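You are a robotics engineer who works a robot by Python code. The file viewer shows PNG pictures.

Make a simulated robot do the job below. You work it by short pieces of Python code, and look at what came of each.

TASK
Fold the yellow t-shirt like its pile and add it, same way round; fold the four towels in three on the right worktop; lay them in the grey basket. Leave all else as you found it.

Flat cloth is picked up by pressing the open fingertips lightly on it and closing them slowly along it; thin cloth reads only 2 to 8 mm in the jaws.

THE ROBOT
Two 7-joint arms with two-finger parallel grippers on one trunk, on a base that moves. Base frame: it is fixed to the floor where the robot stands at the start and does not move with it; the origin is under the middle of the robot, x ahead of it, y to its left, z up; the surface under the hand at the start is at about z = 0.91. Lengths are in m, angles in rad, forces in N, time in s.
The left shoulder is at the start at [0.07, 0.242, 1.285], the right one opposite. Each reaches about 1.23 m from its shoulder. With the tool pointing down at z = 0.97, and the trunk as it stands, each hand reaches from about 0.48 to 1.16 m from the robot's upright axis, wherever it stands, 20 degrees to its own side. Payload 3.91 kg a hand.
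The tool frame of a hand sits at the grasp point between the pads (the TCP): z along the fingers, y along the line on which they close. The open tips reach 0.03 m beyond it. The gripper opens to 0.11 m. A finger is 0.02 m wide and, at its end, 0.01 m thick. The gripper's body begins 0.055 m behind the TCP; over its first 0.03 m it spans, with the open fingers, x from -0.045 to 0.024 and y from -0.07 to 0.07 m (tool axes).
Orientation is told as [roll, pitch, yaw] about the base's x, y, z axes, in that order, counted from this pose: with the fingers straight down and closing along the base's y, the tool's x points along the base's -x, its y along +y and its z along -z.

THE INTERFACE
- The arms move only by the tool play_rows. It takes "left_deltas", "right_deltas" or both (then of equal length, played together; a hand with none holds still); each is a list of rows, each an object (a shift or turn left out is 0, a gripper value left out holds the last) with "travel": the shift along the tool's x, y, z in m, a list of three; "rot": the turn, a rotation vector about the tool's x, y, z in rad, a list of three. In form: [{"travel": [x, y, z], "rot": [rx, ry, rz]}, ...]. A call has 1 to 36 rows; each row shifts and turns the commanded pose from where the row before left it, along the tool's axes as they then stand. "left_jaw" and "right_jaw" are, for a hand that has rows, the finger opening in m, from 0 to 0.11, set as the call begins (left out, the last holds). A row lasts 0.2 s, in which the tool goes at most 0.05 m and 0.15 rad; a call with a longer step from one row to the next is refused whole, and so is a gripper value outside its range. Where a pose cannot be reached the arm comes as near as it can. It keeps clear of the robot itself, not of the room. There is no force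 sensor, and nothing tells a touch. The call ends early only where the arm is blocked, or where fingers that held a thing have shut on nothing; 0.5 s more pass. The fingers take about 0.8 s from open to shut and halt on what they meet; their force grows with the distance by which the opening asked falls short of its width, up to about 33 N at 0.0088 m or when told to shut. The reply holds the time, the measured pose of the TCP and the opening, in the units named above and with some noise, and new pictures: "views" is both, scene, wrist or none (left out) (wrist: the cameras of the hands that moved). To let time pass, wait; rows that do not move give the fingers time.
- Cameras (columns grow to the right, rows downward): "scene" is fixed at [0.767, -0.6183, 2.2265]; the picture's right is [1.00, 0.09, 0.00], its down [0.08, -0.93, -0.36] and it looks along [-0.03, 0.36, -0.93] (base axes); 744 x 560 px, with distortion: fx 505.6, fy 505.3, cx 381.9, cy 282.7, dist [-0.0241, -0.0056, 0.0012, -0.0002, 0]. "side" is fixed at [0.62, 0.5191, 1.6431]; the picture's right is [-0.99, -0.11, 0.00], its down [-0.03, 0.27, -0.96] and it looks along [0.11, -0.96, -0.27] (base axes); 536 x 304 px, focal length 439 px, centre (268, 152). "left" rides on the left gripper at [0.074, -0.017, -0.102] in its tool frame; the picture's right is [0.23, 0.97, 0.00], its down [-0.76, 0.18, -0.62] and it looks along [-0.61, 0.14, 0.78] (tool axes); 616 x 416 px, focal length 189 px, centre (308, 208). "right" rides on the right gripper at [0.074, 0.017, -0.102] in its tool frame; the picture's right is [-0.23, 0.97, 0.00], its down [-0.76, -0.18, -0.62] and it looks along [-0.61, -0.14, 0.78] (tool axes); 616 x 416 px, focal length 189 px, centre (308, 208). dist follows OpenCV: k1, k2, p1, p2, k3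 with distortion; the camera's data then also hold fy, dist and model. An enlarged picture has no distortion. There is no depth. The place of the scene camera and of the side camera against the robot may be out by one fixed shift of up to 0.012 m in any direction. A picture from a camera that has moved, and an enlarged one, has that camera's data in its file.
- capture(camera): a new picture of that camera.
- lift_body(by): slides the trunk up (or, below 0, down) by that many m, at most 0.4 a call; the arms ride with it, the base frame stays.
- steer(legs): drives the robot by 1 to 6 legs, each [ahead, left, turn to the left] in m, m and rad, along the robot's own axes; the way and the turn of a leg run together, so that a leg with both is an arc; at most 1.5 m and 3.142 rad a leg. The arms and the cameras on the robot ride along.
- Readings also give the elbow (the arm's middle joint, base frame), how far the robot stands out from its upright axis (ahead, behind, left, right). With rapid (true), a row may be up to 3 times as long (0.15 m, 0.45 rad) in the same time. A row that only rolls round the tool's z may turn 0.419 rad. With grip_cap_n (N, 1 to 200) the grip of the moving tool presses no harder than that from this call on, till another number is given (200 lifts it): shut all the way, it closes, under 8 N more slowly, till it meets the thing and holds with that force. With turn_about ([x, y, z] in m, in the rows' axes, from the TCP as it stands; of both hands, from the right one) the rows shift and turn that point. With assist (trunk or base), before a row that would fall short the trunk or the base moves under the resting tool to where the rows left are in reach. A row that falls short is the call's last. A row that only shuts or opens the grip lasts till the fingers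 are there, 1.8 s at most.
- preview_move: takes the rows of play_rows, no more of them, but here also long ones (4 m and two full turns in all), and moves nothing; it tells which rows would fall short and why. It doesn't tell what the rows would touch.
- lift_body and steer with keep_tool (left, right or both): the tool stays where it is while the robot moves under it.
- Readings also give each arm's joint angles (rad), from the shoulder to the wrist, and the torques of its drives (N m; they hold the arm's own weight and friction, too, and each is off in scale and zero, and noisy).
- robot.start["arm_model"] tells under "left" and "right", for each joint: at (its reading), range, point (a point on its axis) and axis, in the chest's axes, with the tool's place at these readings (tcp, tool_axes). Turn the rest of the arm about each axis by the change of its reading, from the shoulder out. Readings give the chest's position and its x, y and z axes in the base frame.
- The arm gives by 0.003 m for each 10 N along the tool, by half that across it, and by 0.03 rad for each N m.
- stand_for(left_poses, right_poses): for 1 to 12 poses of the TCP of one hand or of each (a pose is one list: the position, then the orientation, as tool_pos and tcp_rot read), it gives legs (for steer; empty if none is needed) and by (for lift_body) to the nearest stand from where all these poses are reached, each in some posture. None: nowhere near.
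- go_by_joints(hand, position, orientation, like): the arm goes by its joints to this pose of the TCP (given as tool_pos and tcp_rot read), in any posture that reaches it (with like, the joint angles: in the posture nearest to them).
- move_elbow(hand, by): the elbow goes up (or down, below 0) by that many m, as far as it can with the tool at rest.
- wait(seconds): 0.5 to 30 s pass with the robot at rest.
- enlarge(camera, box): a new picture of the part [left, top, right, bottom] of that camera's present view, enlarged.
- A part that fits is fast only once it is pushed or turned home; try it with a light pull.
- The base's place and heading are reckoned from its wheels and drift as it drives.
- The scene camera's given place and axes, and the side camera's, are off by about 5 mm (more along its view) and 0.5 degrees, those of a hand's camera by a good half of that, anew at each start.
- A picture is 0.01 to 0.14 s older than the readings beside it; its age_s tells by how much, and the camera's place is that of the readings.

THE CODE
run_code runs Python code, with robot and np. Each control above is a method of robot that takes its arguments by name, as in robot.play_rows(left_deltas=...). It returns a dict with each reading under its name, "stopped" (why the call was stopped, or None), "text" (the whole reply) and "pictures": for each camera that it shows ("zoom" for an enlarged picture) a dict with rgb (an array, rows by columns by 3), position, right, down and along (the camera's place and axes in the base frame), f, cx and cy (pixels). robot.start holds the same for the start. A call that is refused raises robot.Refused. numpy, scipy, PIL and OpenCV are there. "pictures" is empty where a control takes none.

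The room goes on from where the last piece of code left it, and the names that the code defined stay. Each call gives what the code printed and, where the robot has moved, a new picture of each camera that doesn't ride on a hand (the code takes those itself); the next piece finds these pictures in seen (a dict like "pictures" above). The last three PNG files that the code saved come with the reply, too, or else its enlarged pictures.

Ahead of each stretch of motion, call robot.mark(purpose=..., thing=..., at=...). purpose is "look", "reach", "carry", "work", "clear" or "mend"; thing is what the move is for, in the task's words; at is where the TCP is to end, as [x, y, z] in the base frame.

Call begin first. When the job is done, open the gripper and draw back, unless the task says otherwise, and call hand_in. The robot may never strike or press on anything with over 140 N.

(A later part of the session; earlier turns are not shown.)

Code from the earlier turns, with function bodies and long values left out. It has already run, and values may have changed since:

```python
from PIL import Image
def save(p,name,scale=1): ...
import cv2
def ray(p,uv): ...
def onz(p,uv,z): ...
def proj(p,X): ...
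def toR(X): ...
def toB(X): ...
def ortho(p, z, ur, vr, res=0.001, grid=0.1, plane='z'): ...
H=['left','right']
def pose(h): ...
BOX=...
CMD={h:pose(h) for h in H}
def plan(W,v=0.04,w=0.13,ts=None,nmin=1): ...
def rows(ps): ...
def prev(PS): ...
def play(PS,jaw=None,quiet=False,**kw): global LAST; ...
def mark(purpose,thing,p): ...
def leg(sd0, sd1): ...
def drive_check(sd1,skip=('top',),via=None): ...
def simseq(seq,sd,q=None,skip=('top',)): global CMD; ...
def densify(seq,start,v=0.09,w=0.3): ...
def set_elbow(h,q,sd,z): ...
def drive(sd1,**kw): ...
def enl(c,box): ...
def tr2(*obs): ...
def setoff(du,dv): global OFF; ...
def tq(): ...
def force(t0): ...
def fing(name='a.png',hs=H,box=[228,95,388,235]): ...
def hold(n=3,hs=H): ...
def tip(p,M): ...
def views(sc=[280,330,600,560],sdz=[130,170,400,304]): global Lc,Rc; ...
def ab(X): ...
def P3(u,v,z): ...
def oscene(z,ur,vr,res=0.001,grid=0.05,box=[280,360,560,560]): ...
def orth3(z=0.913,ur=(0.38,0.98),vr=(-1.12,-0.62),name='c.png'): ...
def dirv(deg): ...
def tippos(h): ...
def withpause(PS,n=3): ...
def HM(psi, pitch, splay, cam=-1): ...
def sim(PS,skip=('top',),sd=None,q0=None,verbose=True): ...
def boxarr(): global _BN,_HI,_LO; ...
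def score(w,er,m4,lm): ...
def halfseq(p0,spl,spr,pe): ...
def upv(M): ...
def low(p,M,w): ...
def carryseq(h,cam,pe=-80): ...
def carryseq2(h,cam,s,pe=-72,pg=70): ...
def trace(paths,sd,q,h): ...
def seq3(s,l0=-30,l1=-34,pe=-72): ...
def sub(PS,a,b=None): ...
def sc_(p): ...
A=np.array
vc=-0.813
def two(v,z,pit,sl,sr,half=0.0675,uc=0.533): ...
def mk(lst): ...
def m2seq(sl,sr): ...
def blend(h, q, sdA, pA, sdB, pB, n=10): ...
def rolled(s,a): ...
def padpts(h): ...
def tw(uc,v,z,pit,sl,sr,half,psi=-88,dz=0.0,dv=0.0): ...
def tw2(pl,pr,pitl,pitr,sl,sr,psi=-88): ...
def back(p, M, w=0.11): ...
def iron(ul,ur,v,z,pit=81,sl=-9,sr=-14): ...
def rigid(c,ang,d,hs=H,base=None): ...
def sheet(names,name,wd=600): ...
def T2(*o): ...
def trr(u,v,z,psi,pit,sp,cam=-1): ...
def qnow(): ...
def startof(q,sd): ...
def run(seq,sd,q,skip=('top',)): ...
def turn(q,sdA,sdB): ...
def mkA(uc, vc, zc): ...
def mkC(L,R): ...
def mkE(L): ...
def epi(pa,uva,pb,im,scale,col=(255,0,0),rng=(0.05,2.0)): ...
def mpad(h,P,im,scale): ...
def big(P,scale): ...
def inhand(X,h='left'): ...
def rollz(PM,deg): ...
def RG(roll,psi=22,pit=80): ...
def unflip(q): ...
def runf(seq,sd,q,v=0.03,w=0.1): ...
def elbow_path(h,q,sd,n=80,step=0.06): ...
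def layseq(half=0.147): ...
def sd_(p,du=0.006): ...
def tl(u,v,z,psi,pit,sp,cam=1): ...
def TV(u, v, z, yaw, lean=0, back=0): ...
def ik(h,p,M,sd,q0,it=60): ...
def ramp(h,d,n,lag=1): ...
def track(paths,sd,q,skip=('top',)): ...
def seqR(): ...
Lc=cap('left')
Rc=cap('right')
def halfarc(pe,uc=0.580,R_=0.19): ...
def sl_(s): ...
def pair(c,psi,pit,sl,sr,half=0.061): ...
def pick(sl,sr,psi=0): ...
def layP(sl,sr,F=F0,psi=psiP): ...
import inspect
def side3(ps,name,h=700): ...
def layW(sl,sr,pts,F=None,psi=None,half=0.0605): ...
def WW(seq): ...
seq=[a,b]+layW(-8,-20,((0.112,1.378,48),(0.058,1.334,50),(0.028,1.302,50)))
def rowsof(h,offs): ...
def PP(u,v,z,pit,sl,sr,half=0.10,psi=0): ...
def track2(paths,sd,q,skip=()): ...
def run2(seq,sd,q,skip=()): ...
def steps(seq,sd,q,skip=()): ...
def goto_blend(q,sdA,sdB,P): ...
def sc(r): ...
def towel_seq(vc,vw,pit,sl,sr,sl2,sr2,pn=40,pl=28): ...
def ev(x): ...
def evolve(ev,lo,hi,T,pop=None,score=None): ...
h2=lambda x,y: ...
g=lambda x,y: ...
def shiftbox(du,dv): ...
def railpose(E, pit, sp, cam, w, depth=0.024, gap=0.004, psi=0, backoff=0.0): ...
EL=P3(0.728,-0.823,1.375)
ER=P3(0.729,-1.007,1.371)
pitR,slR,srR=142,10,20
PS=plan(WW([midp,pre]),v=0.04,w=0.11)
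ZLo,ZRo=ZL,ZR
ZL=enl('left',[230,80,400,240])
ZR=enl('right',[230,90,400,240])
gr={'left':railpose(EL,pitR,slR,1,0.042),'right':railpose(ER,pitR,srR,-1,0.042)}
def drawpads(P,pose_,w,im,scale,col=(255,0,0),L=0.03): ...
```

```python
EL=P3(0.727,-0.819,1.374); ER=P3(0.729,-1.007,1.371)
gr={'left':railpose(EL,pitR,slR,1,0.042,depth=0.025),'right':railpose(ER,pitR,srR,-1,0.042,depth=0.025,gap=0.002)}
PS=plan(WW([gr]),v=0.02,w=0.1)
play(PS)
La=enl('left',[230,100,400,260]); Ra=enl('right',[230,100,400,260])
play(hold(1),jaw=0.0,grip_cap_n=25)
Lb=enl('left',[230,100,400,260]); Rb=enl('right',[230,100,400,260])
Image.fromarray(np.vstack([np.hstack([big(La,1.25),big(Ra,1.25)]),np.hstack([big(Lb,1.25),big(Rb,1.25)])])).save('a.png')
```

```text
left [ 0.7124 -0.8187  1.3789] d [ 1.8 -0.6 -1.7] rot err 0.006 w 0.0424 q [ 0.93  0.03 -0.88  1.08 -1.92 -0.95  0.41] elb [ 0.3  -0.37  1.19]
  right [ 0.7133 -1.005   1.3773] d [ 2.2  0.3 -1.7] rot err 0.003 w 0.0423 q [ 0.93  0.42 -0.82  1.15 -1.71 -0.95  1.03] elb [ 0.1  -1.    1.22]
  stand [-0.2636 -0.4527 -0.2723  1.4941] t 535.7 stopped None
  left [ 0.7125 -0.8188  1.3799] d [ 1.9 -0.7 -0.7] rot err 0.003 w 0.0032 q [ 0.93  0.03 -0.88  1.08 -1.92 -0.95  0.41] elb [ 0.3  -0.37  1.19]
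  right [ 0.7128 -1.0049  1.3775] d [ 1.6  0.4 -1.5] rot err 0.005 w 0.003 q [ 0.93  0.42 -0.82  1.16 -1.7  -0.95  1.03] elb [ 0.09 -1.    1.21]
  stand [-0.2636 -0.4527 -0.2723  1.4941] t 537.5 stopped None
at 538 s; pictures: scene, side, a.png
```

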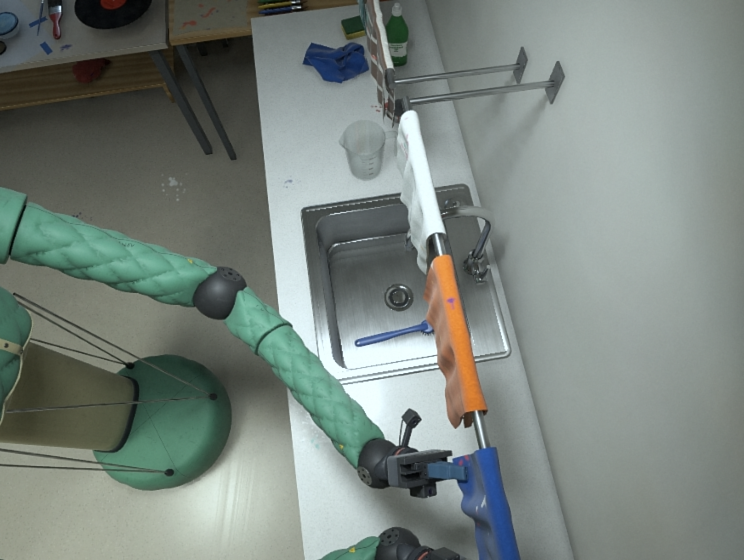

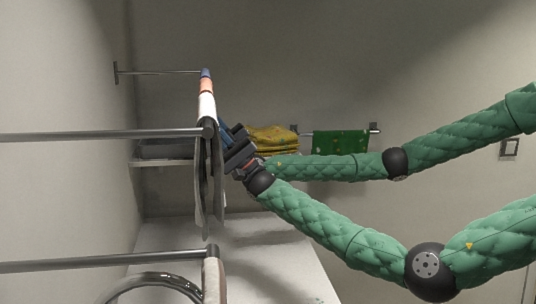

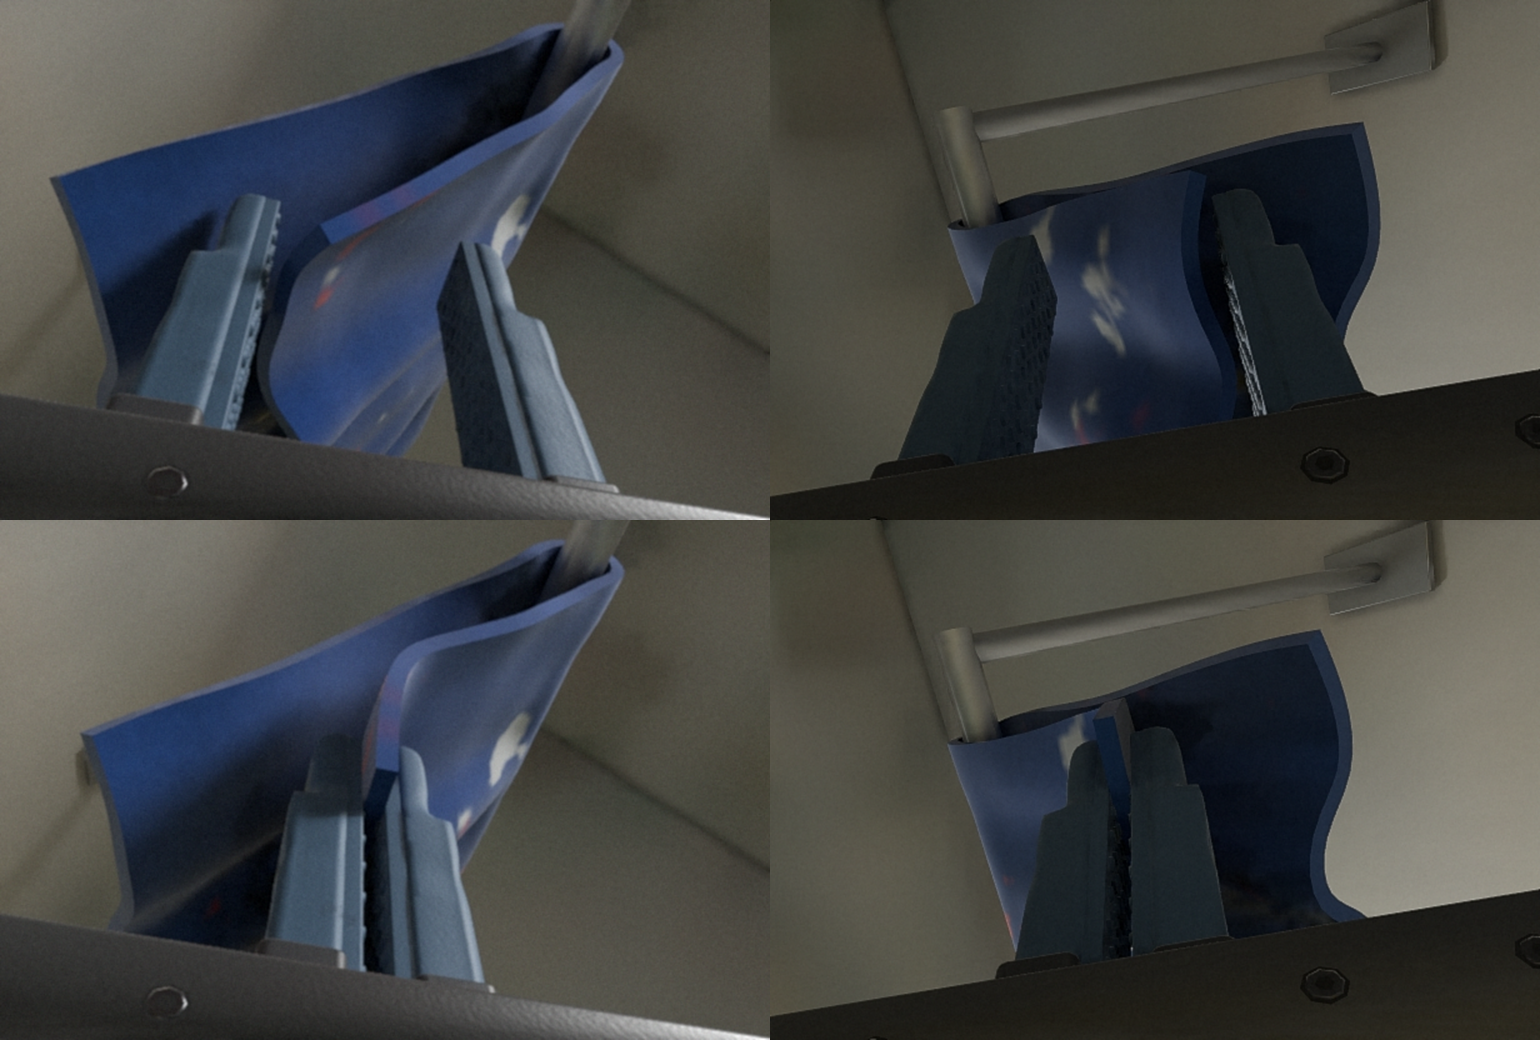

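```python
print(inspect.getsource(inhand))
print('L corner',inhand('left',Lb,A([385,770-520])/1.25),'R corner',inhand('right',Rb,A([1105-770,708-520])/1.25))
vw=-0.745; vc=-0.919
seq=[PP(0.665,vc,1.455,115,10,20,0.0965),PP(0.56,vc,1.485,82,10,19,0.097),PP(0.46,vc+0.015,1.45,62,9,16,0.098),PP(0.39,vw-0.07,1.37,54,8,13,0.098),PP(0.372,vw,1.30,50,8,11,0.098)]
PS=plan(WW(seq),v=0.035,w=0.11); sim(PS,skip=('top','blue')); prev(PS)
```

```text
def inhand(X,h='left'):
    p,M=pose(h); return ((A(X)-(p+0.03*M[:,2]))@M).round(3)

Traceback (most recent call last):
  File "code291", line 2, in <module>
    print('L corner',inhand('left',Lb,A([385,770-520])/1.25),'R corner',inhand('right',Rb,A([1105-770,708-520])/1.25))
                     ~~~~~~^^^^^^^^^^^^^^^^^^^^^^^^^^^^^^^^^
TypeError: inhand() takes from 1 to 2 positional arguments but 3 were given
at 538 s; pictures: none, as the robot has not moved
```

```python
def inpad(h,P,uv):
    # pixel -> point in the mid-plane of the jaws, in tool axes from the tips
    p,M=pose(h); o,d=ray(P,uv); o=toR(o); d=toR(d); n=M[:,1]; X=o+d*((p-o)@n)/(d@n); return ((X-(p+0.03*M[:,2]))@M).round(3)
print('L corner',inpad('left',Lb,A([385,770-520])/1.25),'R corner',inpad('right',Rb,A([1105-770,708-520])/1.25))
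vw=-0.745; vc=-0.919
seq=[PP(0.665,vc,1.455,115,10,20,0.0965),PP(0.56,vc,1.485,82,10,19,0.097),PP(0.46,vc+0.015,1.45,62,9,16,0.098),PP(0.39,vw-0.07,1.37,54,8,13,0.098),PP(0.372,vw,1.30,50,8,11,0.098)]
PS=plan(WW(seq),v=0.035,w=0.11); sim(PS,skip=('top','blue')); prev(PS)
```

```text
L corner [ 0.018  0.    -0.028] R corner [ 0.027 -0.    -0.014]
 sim left n 23 err 0.000 [ 0.42 -0.1  -0.62  2.28 -0.43 -1.95 -1.02] elb [ 0.09 -0.38  1.02] (0.01, 'q2', 18) [('orange', (0.041, 2)), ('rail', (0.151, 3)), ('top*', (0.204, 4))]
 sim right n 23 err 0.000 [ 0.99  0.96 -1.03  2.35  0.53 -1.49 -0.55] elb [-0.08 -1.19  1.32] (0.16, 'q4', 22) [('pile', (0.042, 2)), ('shelf', (0.062, 0)), ('basket', (0.065, 0))]
 arms 0.049
 preview: every row is in reach
at 538 s; pictures: scene, side
```

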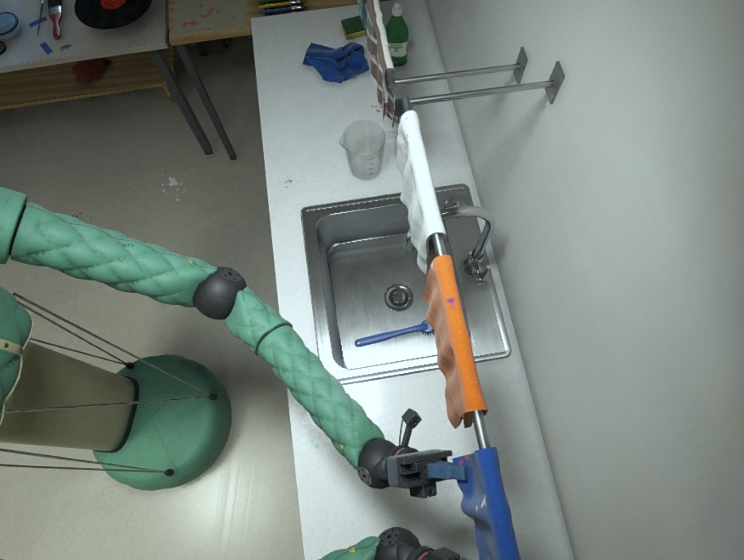

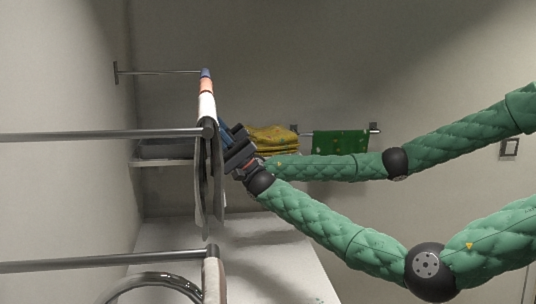

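```python
mark('carry','blue towel',P3(0.372,vw,1.30))
play(PS)
views([230,330,560,560],[200,60,460,304])
```

```text
left [ 0.3506 -0.6432  1.3174] d [ 1.3 -0.4 -1.7] rot err 0.003 w 0.0029 q [ 0.43 -0.08 -0.62  2.29 -0.41 -1.95 -1.  ] elb [ 0.09 -0.36  1.02]
  right [ 0.351  -0.837   1.3177] d [ 1.5  0.3 -1.2] rot err 0.005 w 0.003 q [ 1.01  0.95 -1.07  2.35  0.52 -1.51 -0.53] elb [-0.08 -1.19  1.33]
  stand [-0.2636 -0.4527 -0.2723  1.4946] t 542.6 stopped None
at 543 s; pictures: scene, side, a.png, b.png
```

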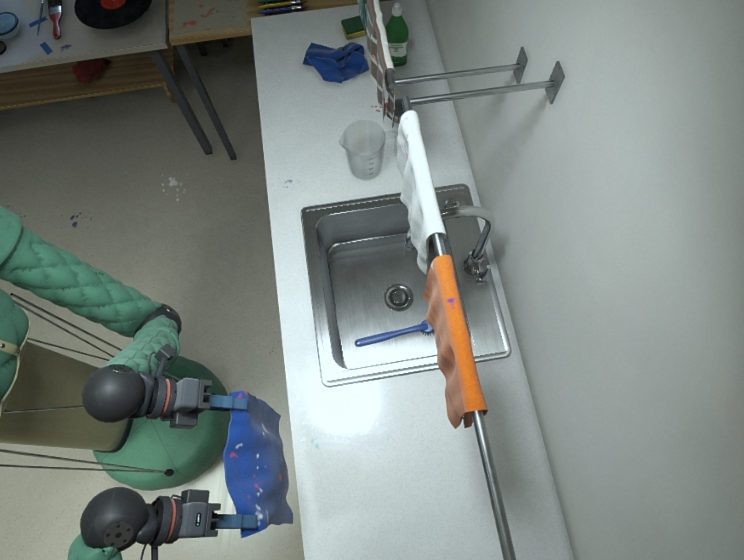

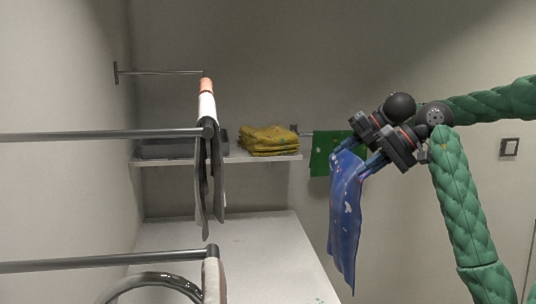

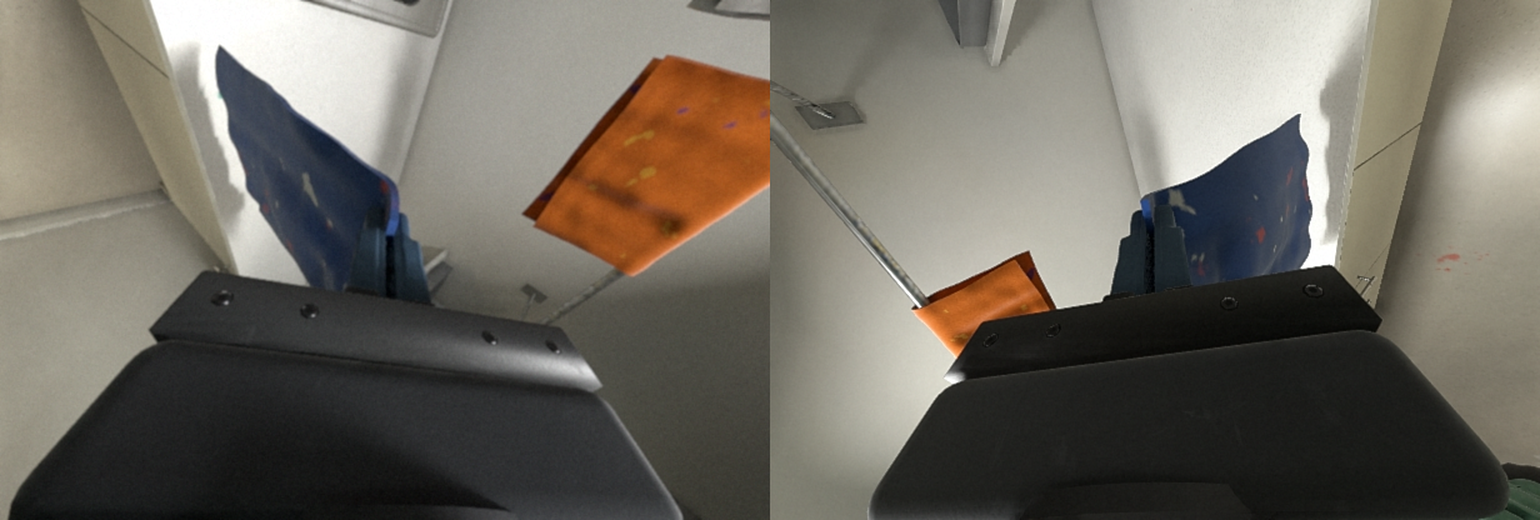

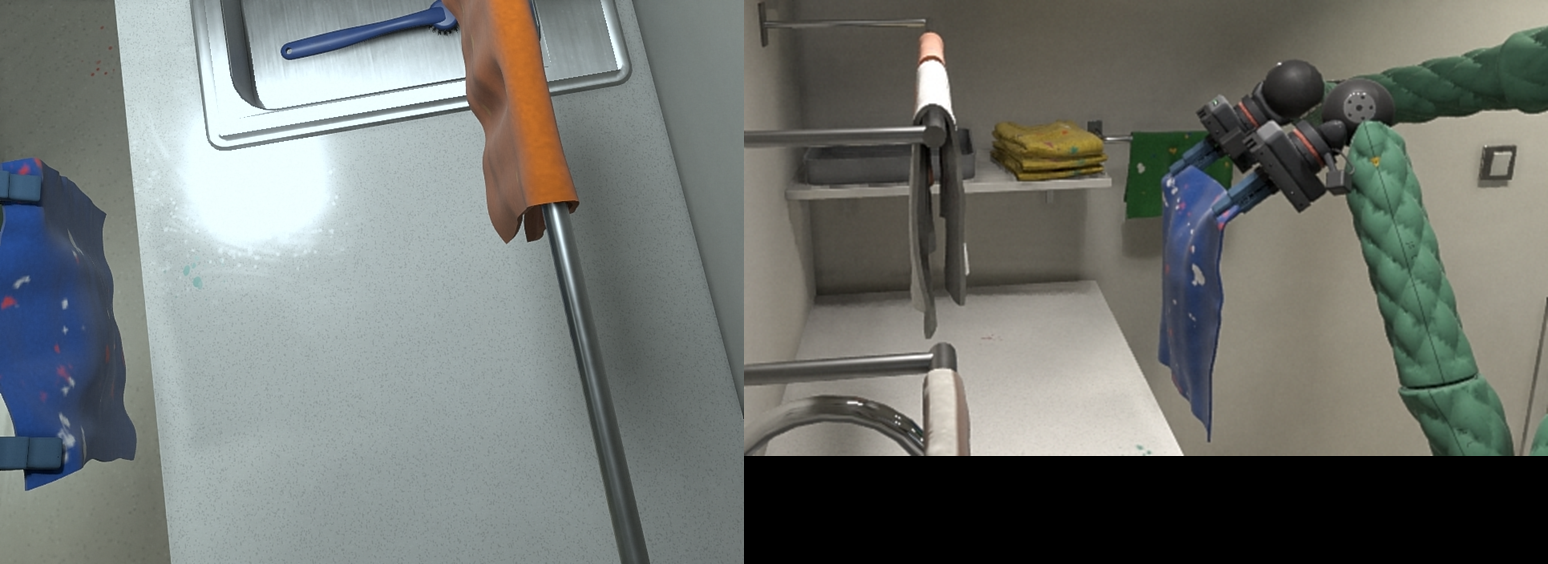

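```python
BOX.pop('blue'); boxarr()
Sx=sc_(enl('scene',[230,330,560,560]))
print('BL',T2((Lc,g(220,46)),(Sx,A([105,213]))),'BR',T2((Rc,g(1300-770,114)),(Sx,A([135,459]))))
for P,uv in ((Lc,g(152,5)),(Lc,g(225,235)),(Rc,g(1367-770,5)),(Rc,g(1338-770,255)),(Sx,A([116,5])),(Sx,A([171,560]))): print(toR(onz(P,uv,0.911)))
print('sink',toR(onz(Sx,A([225,149]),0.912)),toR(onz(Sx,A([620,84]),0.912)))
```

```text
BL (array([ 0.391, -0.627,  1.046]), array([0.0153, 0.0153])) BR (array([ 0.395, -0.874,  1.067]), array([0.0041, 0.0041]))
[ 0.3901 -0.6091  0.911 ]
[ 0.3836 -0.9522  0.911 ]
[ 0.3951 -0.9727  0.911 ]
[ 0.3914 -0.626   0.911 ]
[ 0.3937 -0.3787  0.911 ]
[ 0.394  -0.9778  0.911 ]
sink [ 0.502  -0.5723  0.912 ] [ 0.9714 -0.5733  0.912 ]
at 546 s; pictures: 939_zoom.png
```

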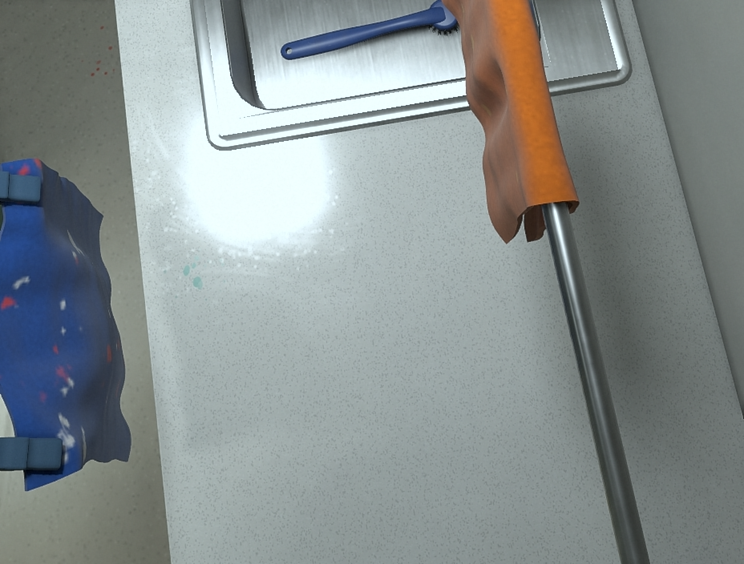

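```python
views([230,330,560,560],[300,120,400,304]); Sx=sc_(enl('scene',[230,330,560,560])); Sd=sd_(enl('side',[300,120,400,304]))
```

```text
at 548 s; pictures: a.png, b.png
```

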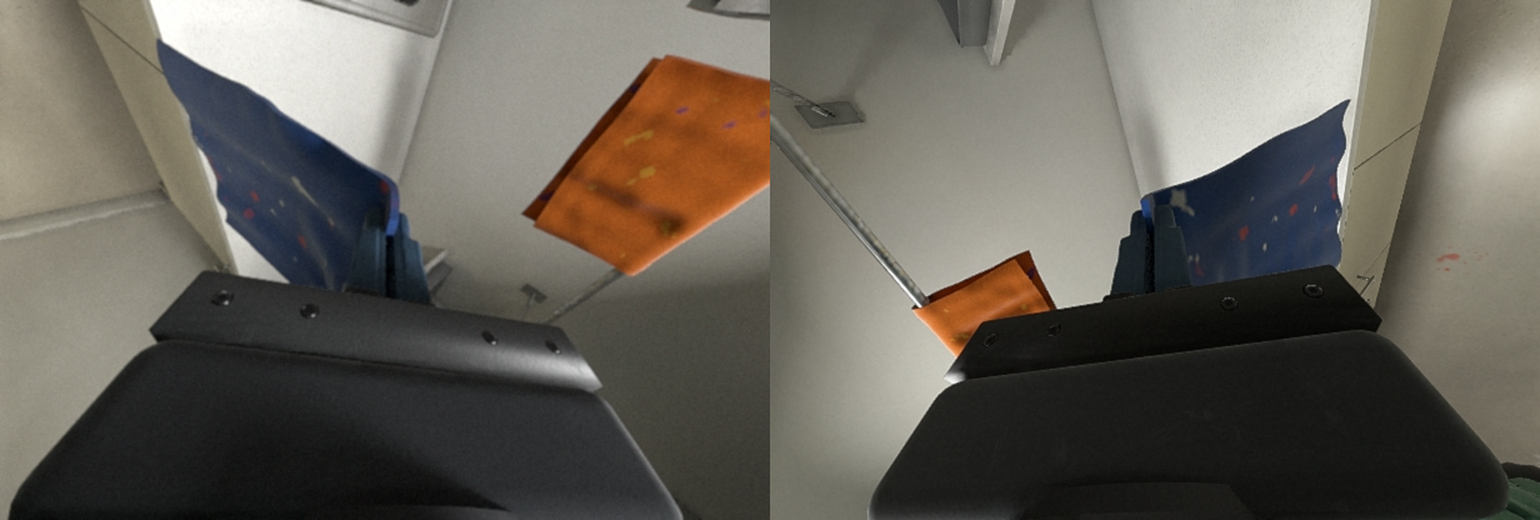

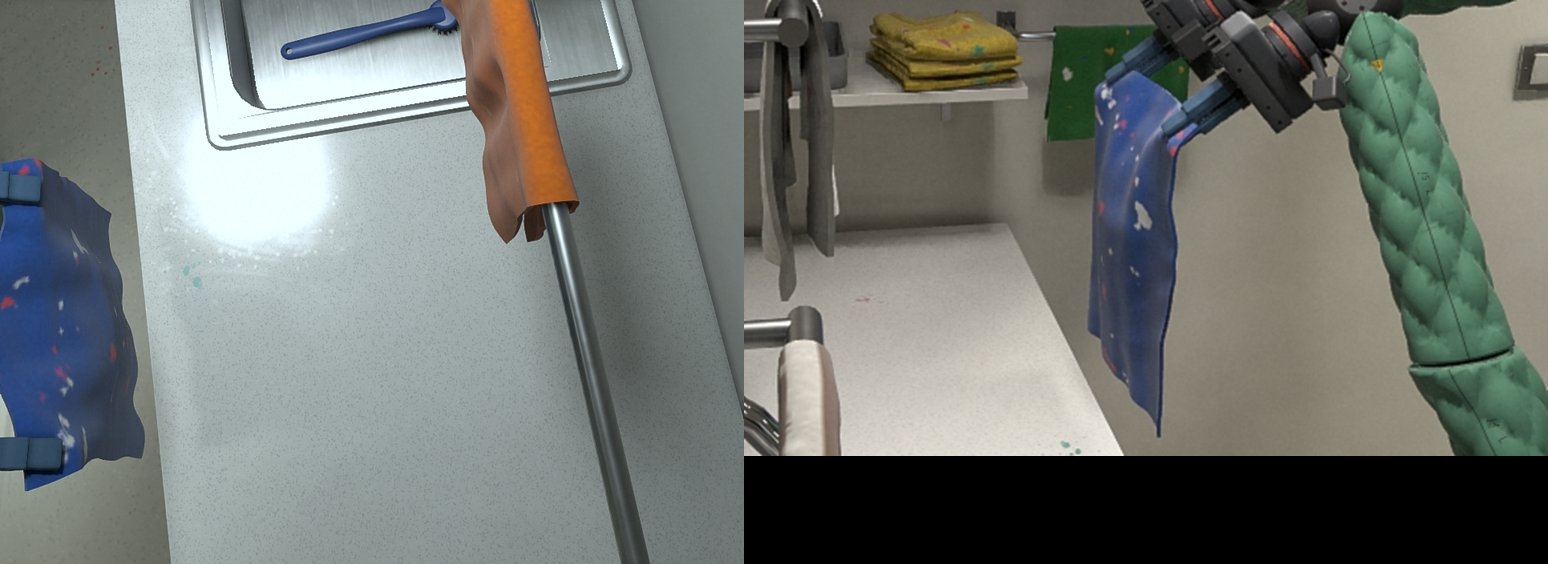

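```python
hw=0.098
seq=[PP(0.345,vw,1.262,49,8,10,hw),PP(0.345,vw,1.20,46,8,9,hw),PP(0.375,vw,1.10,40,8,8,hw),PP(0.45,vw,0.995,26,8,8,hw),PP(0.55,vw,0.958,16,8,8,hw),PP(0.675,vw,0.95,10,8,8,hw)]
PS=plan(WW(seq),v=0.032,w=0.11); sim(PS); print(robot.preview_move(**{h+'_deltas':rows(PS[h]) for h in H})['text'])
```

```text
sim left n 21 err 0.000 [ 0.65 -0.05 -0.26  1.17  0.15 -1.58 -1.05] elb [ 0.21 -0.37  1.08] (0.05, 'q6', 0) [('top*', (0.108, 18)), ('orange', (0.148, 21)), ('tap', (0.17, 21))]
 sim right n 21 err 0.000 [ 1.08  0.3  -1.26  0.98  0.9  -1.31 -1.16] elb [ 0.17 -0.95  1.25] (0.12, 'q4', 2) [('top*', (0.106, 19)), ('wallR', (0.109, 2)), ('grail', (0.122, 0))]
 arms 0.070
every row is in reach
at 548 s; pictures: scene, side
```

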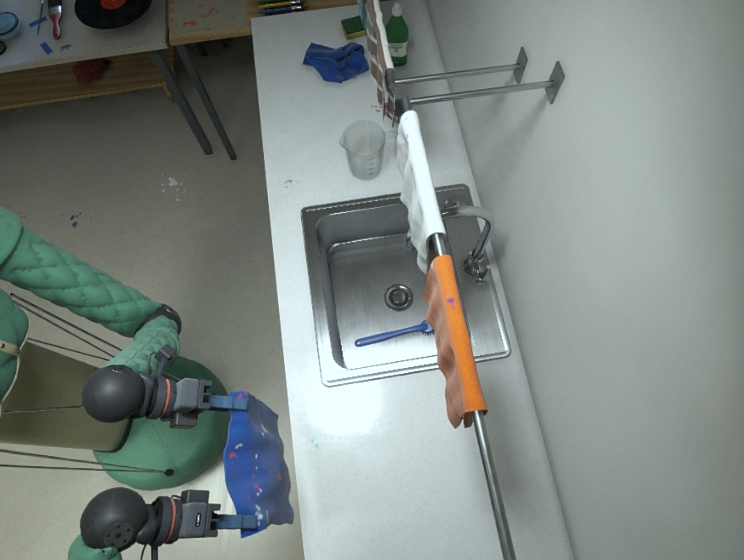

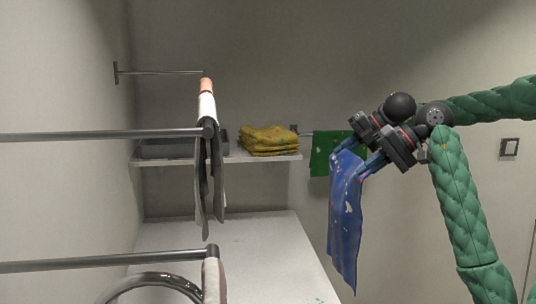

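```python
def cat(*PSs):
    out={h:list(PSs[0][h]) for h in PSs[0]}
    for P in PSs[1:]:
        for h in out: out[h]+=list(P[h][1:])
    return out
def plan_from(start,W,**kw):
    keep=dict(CMD); CMD.update(start)
    try: return plan(W,**kw)
    finally: CMD.update(keep)
def last(PS): return {h:PS[h][-1] for h in PS}
P1=plan(WW([PP(0.343,vw,1.278,49,8,10,hw)]),v=0.05,nmin=5)
P2=plan_from(last(P1),WW(seq[1:]),v=0.032,w=0.11)
PS=cat(P1,P2); sim(PS)
mark('work','blue towel',P3(0.675,vw,0.95))
play(PS)
views([250,340,520,560],[170,170,400,304])
```

```text
sim left n 25 err 0.000 [ 0.65 -0.05 -0.26  1.17  0.15 -1.58 -1.04] elb [ 0.21 -0.37  1.08] (0.05, 'q6', 5) [('top*', (0.108, 22)), ('orange', (0.148, 25)), ('tap', (0.17, 25))]
 sim right n 25 err 0.000 [ 1.08  0.3  -1.26  0.98  0.9  -1.31 -1.16] elb [ 0.17 -0.95  1.25] (0.11, 'q4', 5) [('top*', (0.106, 23)), ('wallR', (0.107, 5)), ('grail', (0.122, 0))]
 arms 0.070
  left [ 0.6712 -0.6435  0.9789] d [ 1.4 -0.7 -0.4] rot err 0.002 w 0.0029 q [ 0.64 -0.06 -0.24  1.2   0.13 -1.6  -1.06] elb [ 0.2  -0.37  1.08]
  right [ 0.6719 -0.8372  0.9789] d [ 2.1  1.6 -0.4] rot err 0.003 w 0.003 q [ 1.08  0.31 -1.25  1.01  0.89 -1.33 -1.14] elb [ 0.16 -0.96  1.26]
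  stand [-0.2637 -0.4527 -0.2723  1.4941] t 553.2 stopped None
at 553 s; pictures: scene, side, a.png, b.png
```

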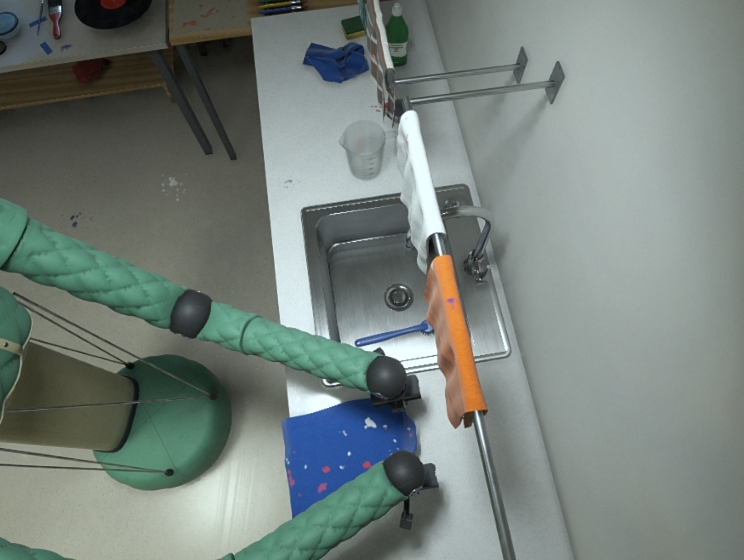

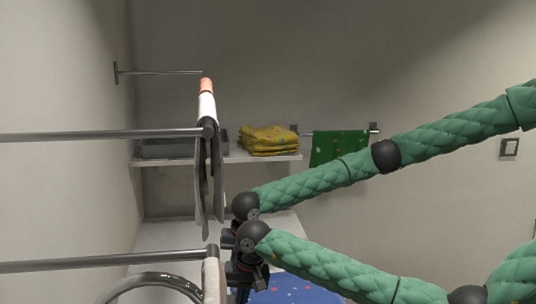

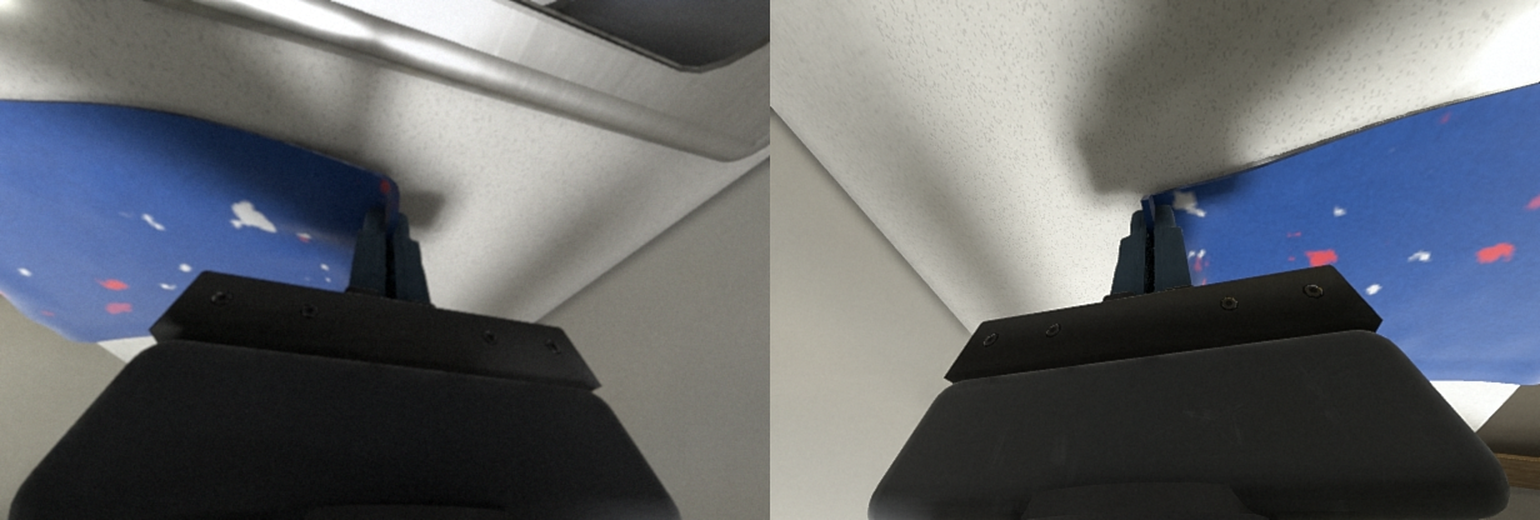

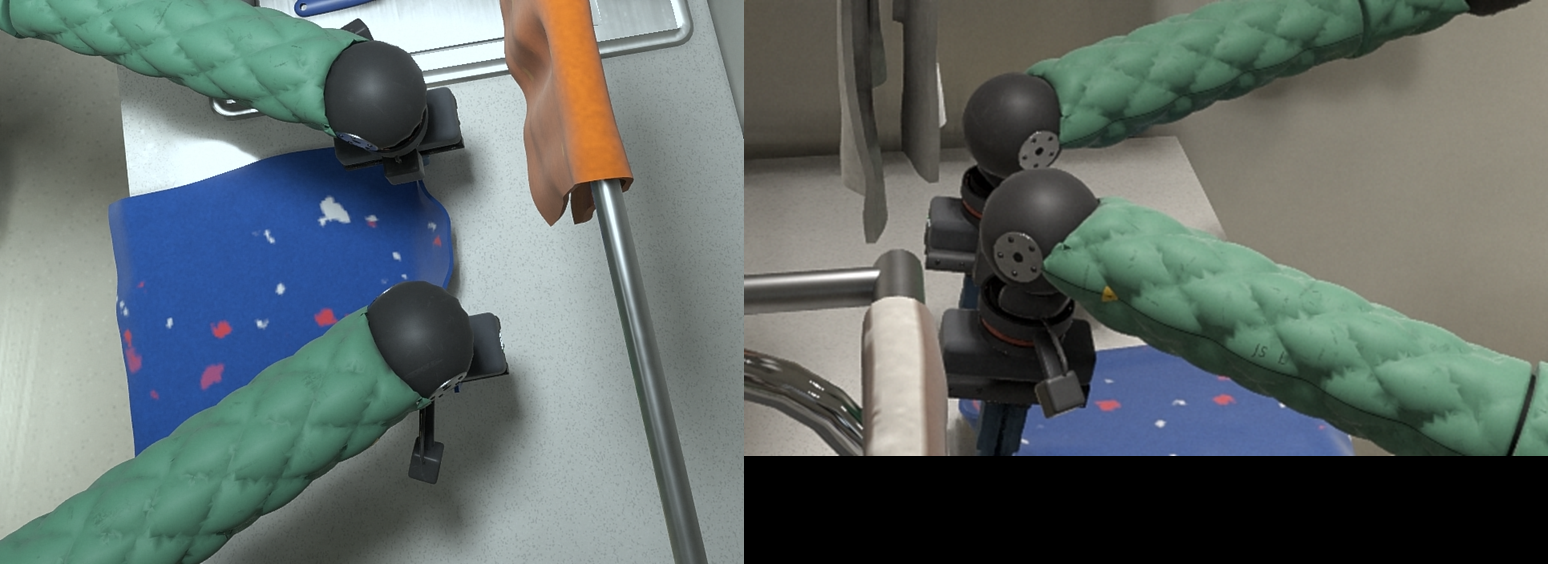

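```python
def top3(z=0.916,ur=(0.32,0.80),vr=(-0.96,-0.55),res=0.0008,name='c.png',box=[250,360,470,560]):
    global Sx
    Sx=sc_(enl('scene',box))
    Image.fromarray(np.hstack([ortho(Sx,z,ur,vr,res,0.05),ortho(Lc,z,ur,vr,res,0.05),ortho(Rc,z,ur,vr,res,0.05)])).save(name)
top3(name='d.png')
Sd=sd_(enl('side',[230,240,380,304])); save(Sd,'b.png',2)
```

```text
at 553 s; pictures: d.png, b.png
```

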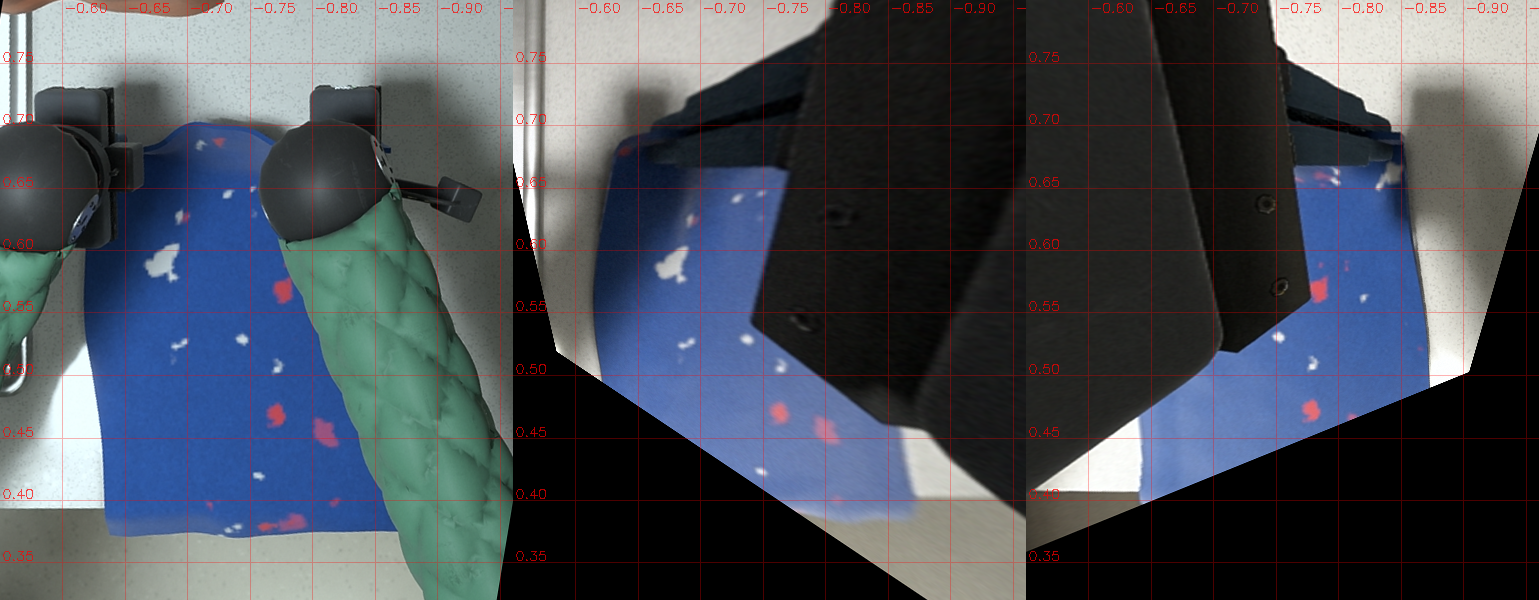

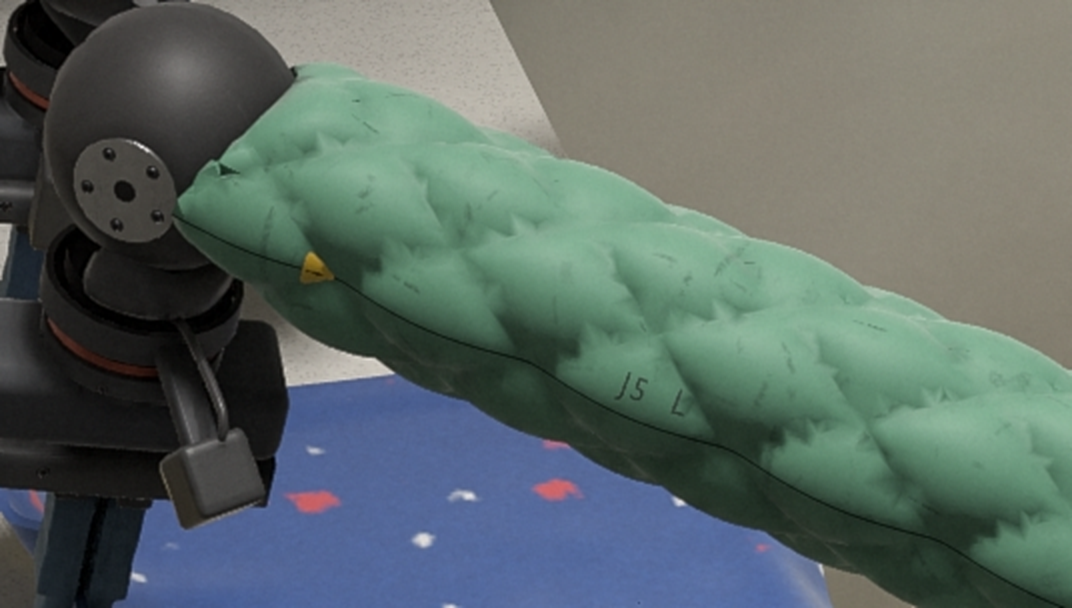

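```python
ZL=enl('left',[0,200,130,300]); ZS=sc_(enl('scene',[265,400,345,530]))
save(ZL,'a.png',1.5); save(ZS,'b.png',1.5)
```

```text
at 553 s; pictures: a.png, b.png
```

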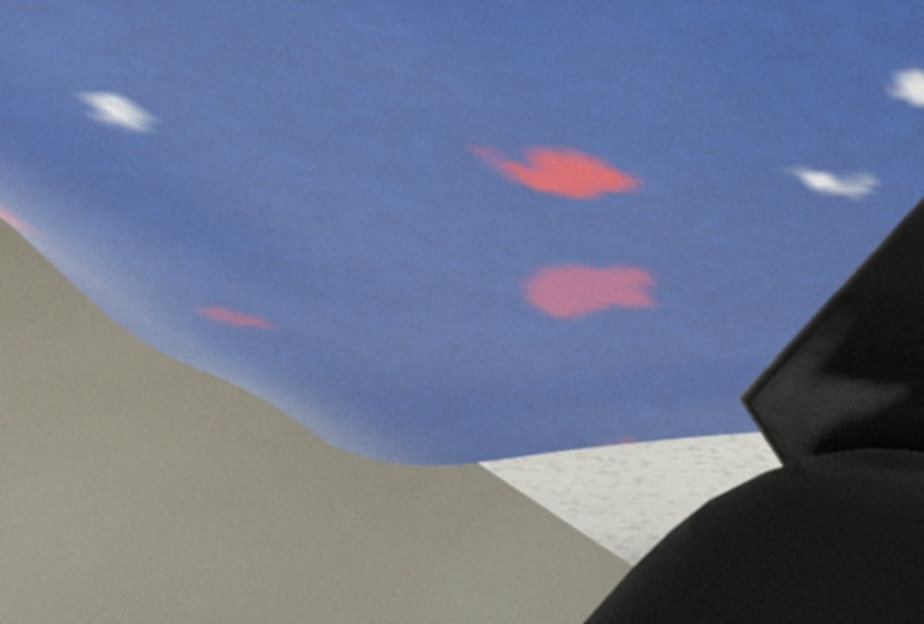

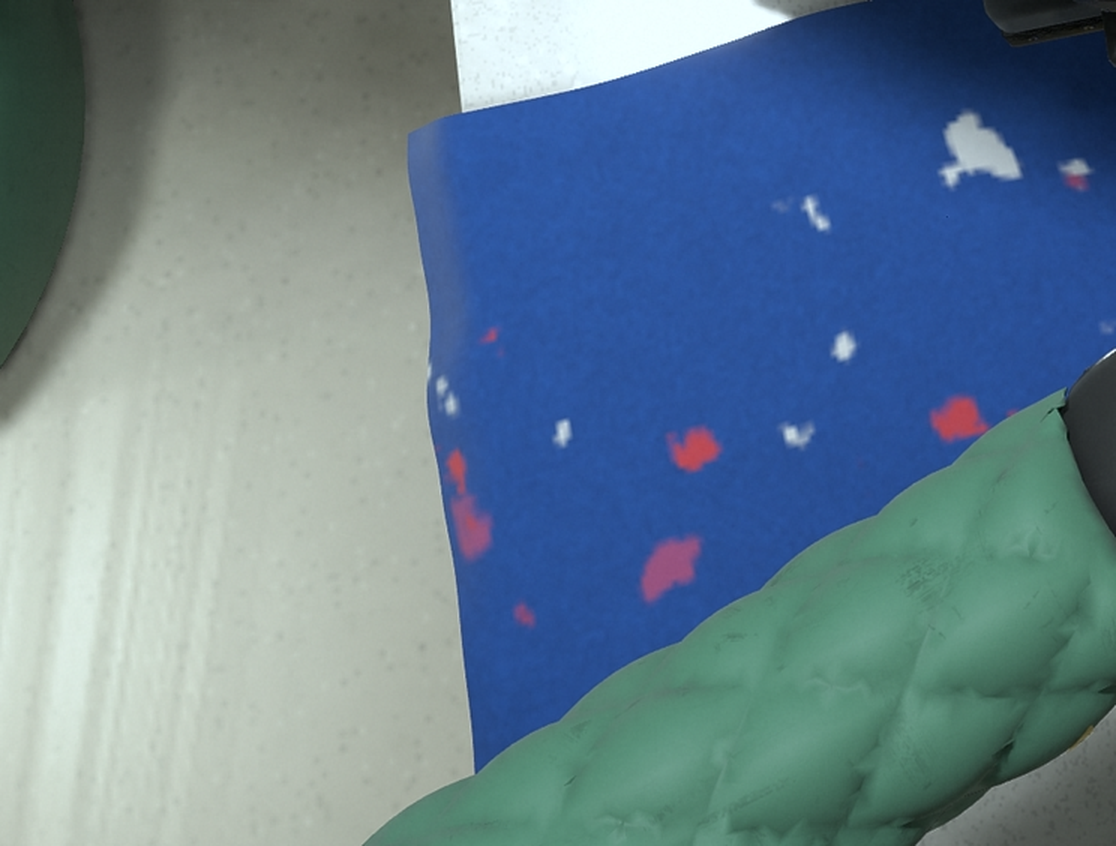

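```python
vw=-0.746
seq=[PP(0.652,vw,0.976,8,8,10,0.102),PP(0.615,vw,1.005,6,8,12,0.105),PP(0.575,vw,1.012,6,8,13,0.1055),PP(0.541,vw,0.985,8,8,13,0.1055),PP(0.524,vw,0.936,10,8,13,0.1055)]
PS=plan(WW(seq),v=0.02,w=0.1); sim(PS)
mark('work','blue towel',P3(0.524,vw,0.936))
play(PS)
views([250,340,520,560],[200,200,400,304]); top3(z=0.922,name='d.png')
```

```text
sim left n 14 err 0.000 [ 0.38 -0.06 -0.31  1.57  0.08 -1.72 -0.98] elb [ 0.09 -0.34  1.01] (0.1, 'q2', 10) [('top*', (0.096, 14)), ('orange', (0.124, 5)), ('white', (0.161, 5))]
 sim right n 14 err 0.000 [ 0.97  0.55 -1.31  1.47  0.78 -1.44 -0.91] elb [ 0.06 -1.06  1.23] (0.45, 'q6', 8) [('top*', (0.089, 14)), ('orange', (0.131, 5)), ('pile', (0.159, 5))]
 arms 0.077
  left [ 0.5223 -0.6378  0.9643] d [ 3.4 -1.5 -1. ] rot err 0.004 w 0.0029 q [ 0.38 -0.06 -0.3   1.57  0.08 -1.72 -0.99] elb [ 0.08 -0.34  1.01]
  right [ 0.521  -0.8438  0.964 ] d [ 2.1  1.  -0.8] rot err 0.003 w 0.003 q [ 0.97  0.55 -1.31  1.48  0.78 -1.45 -0.9 ] elb [ 0.06 -1.06  1.23]
  stand [-0.2637 -0.4527 -0.2723  1.4936] t 557.4 stopped None
at 557 s; pictures: scene, side, a.png, b.png, d.png
```

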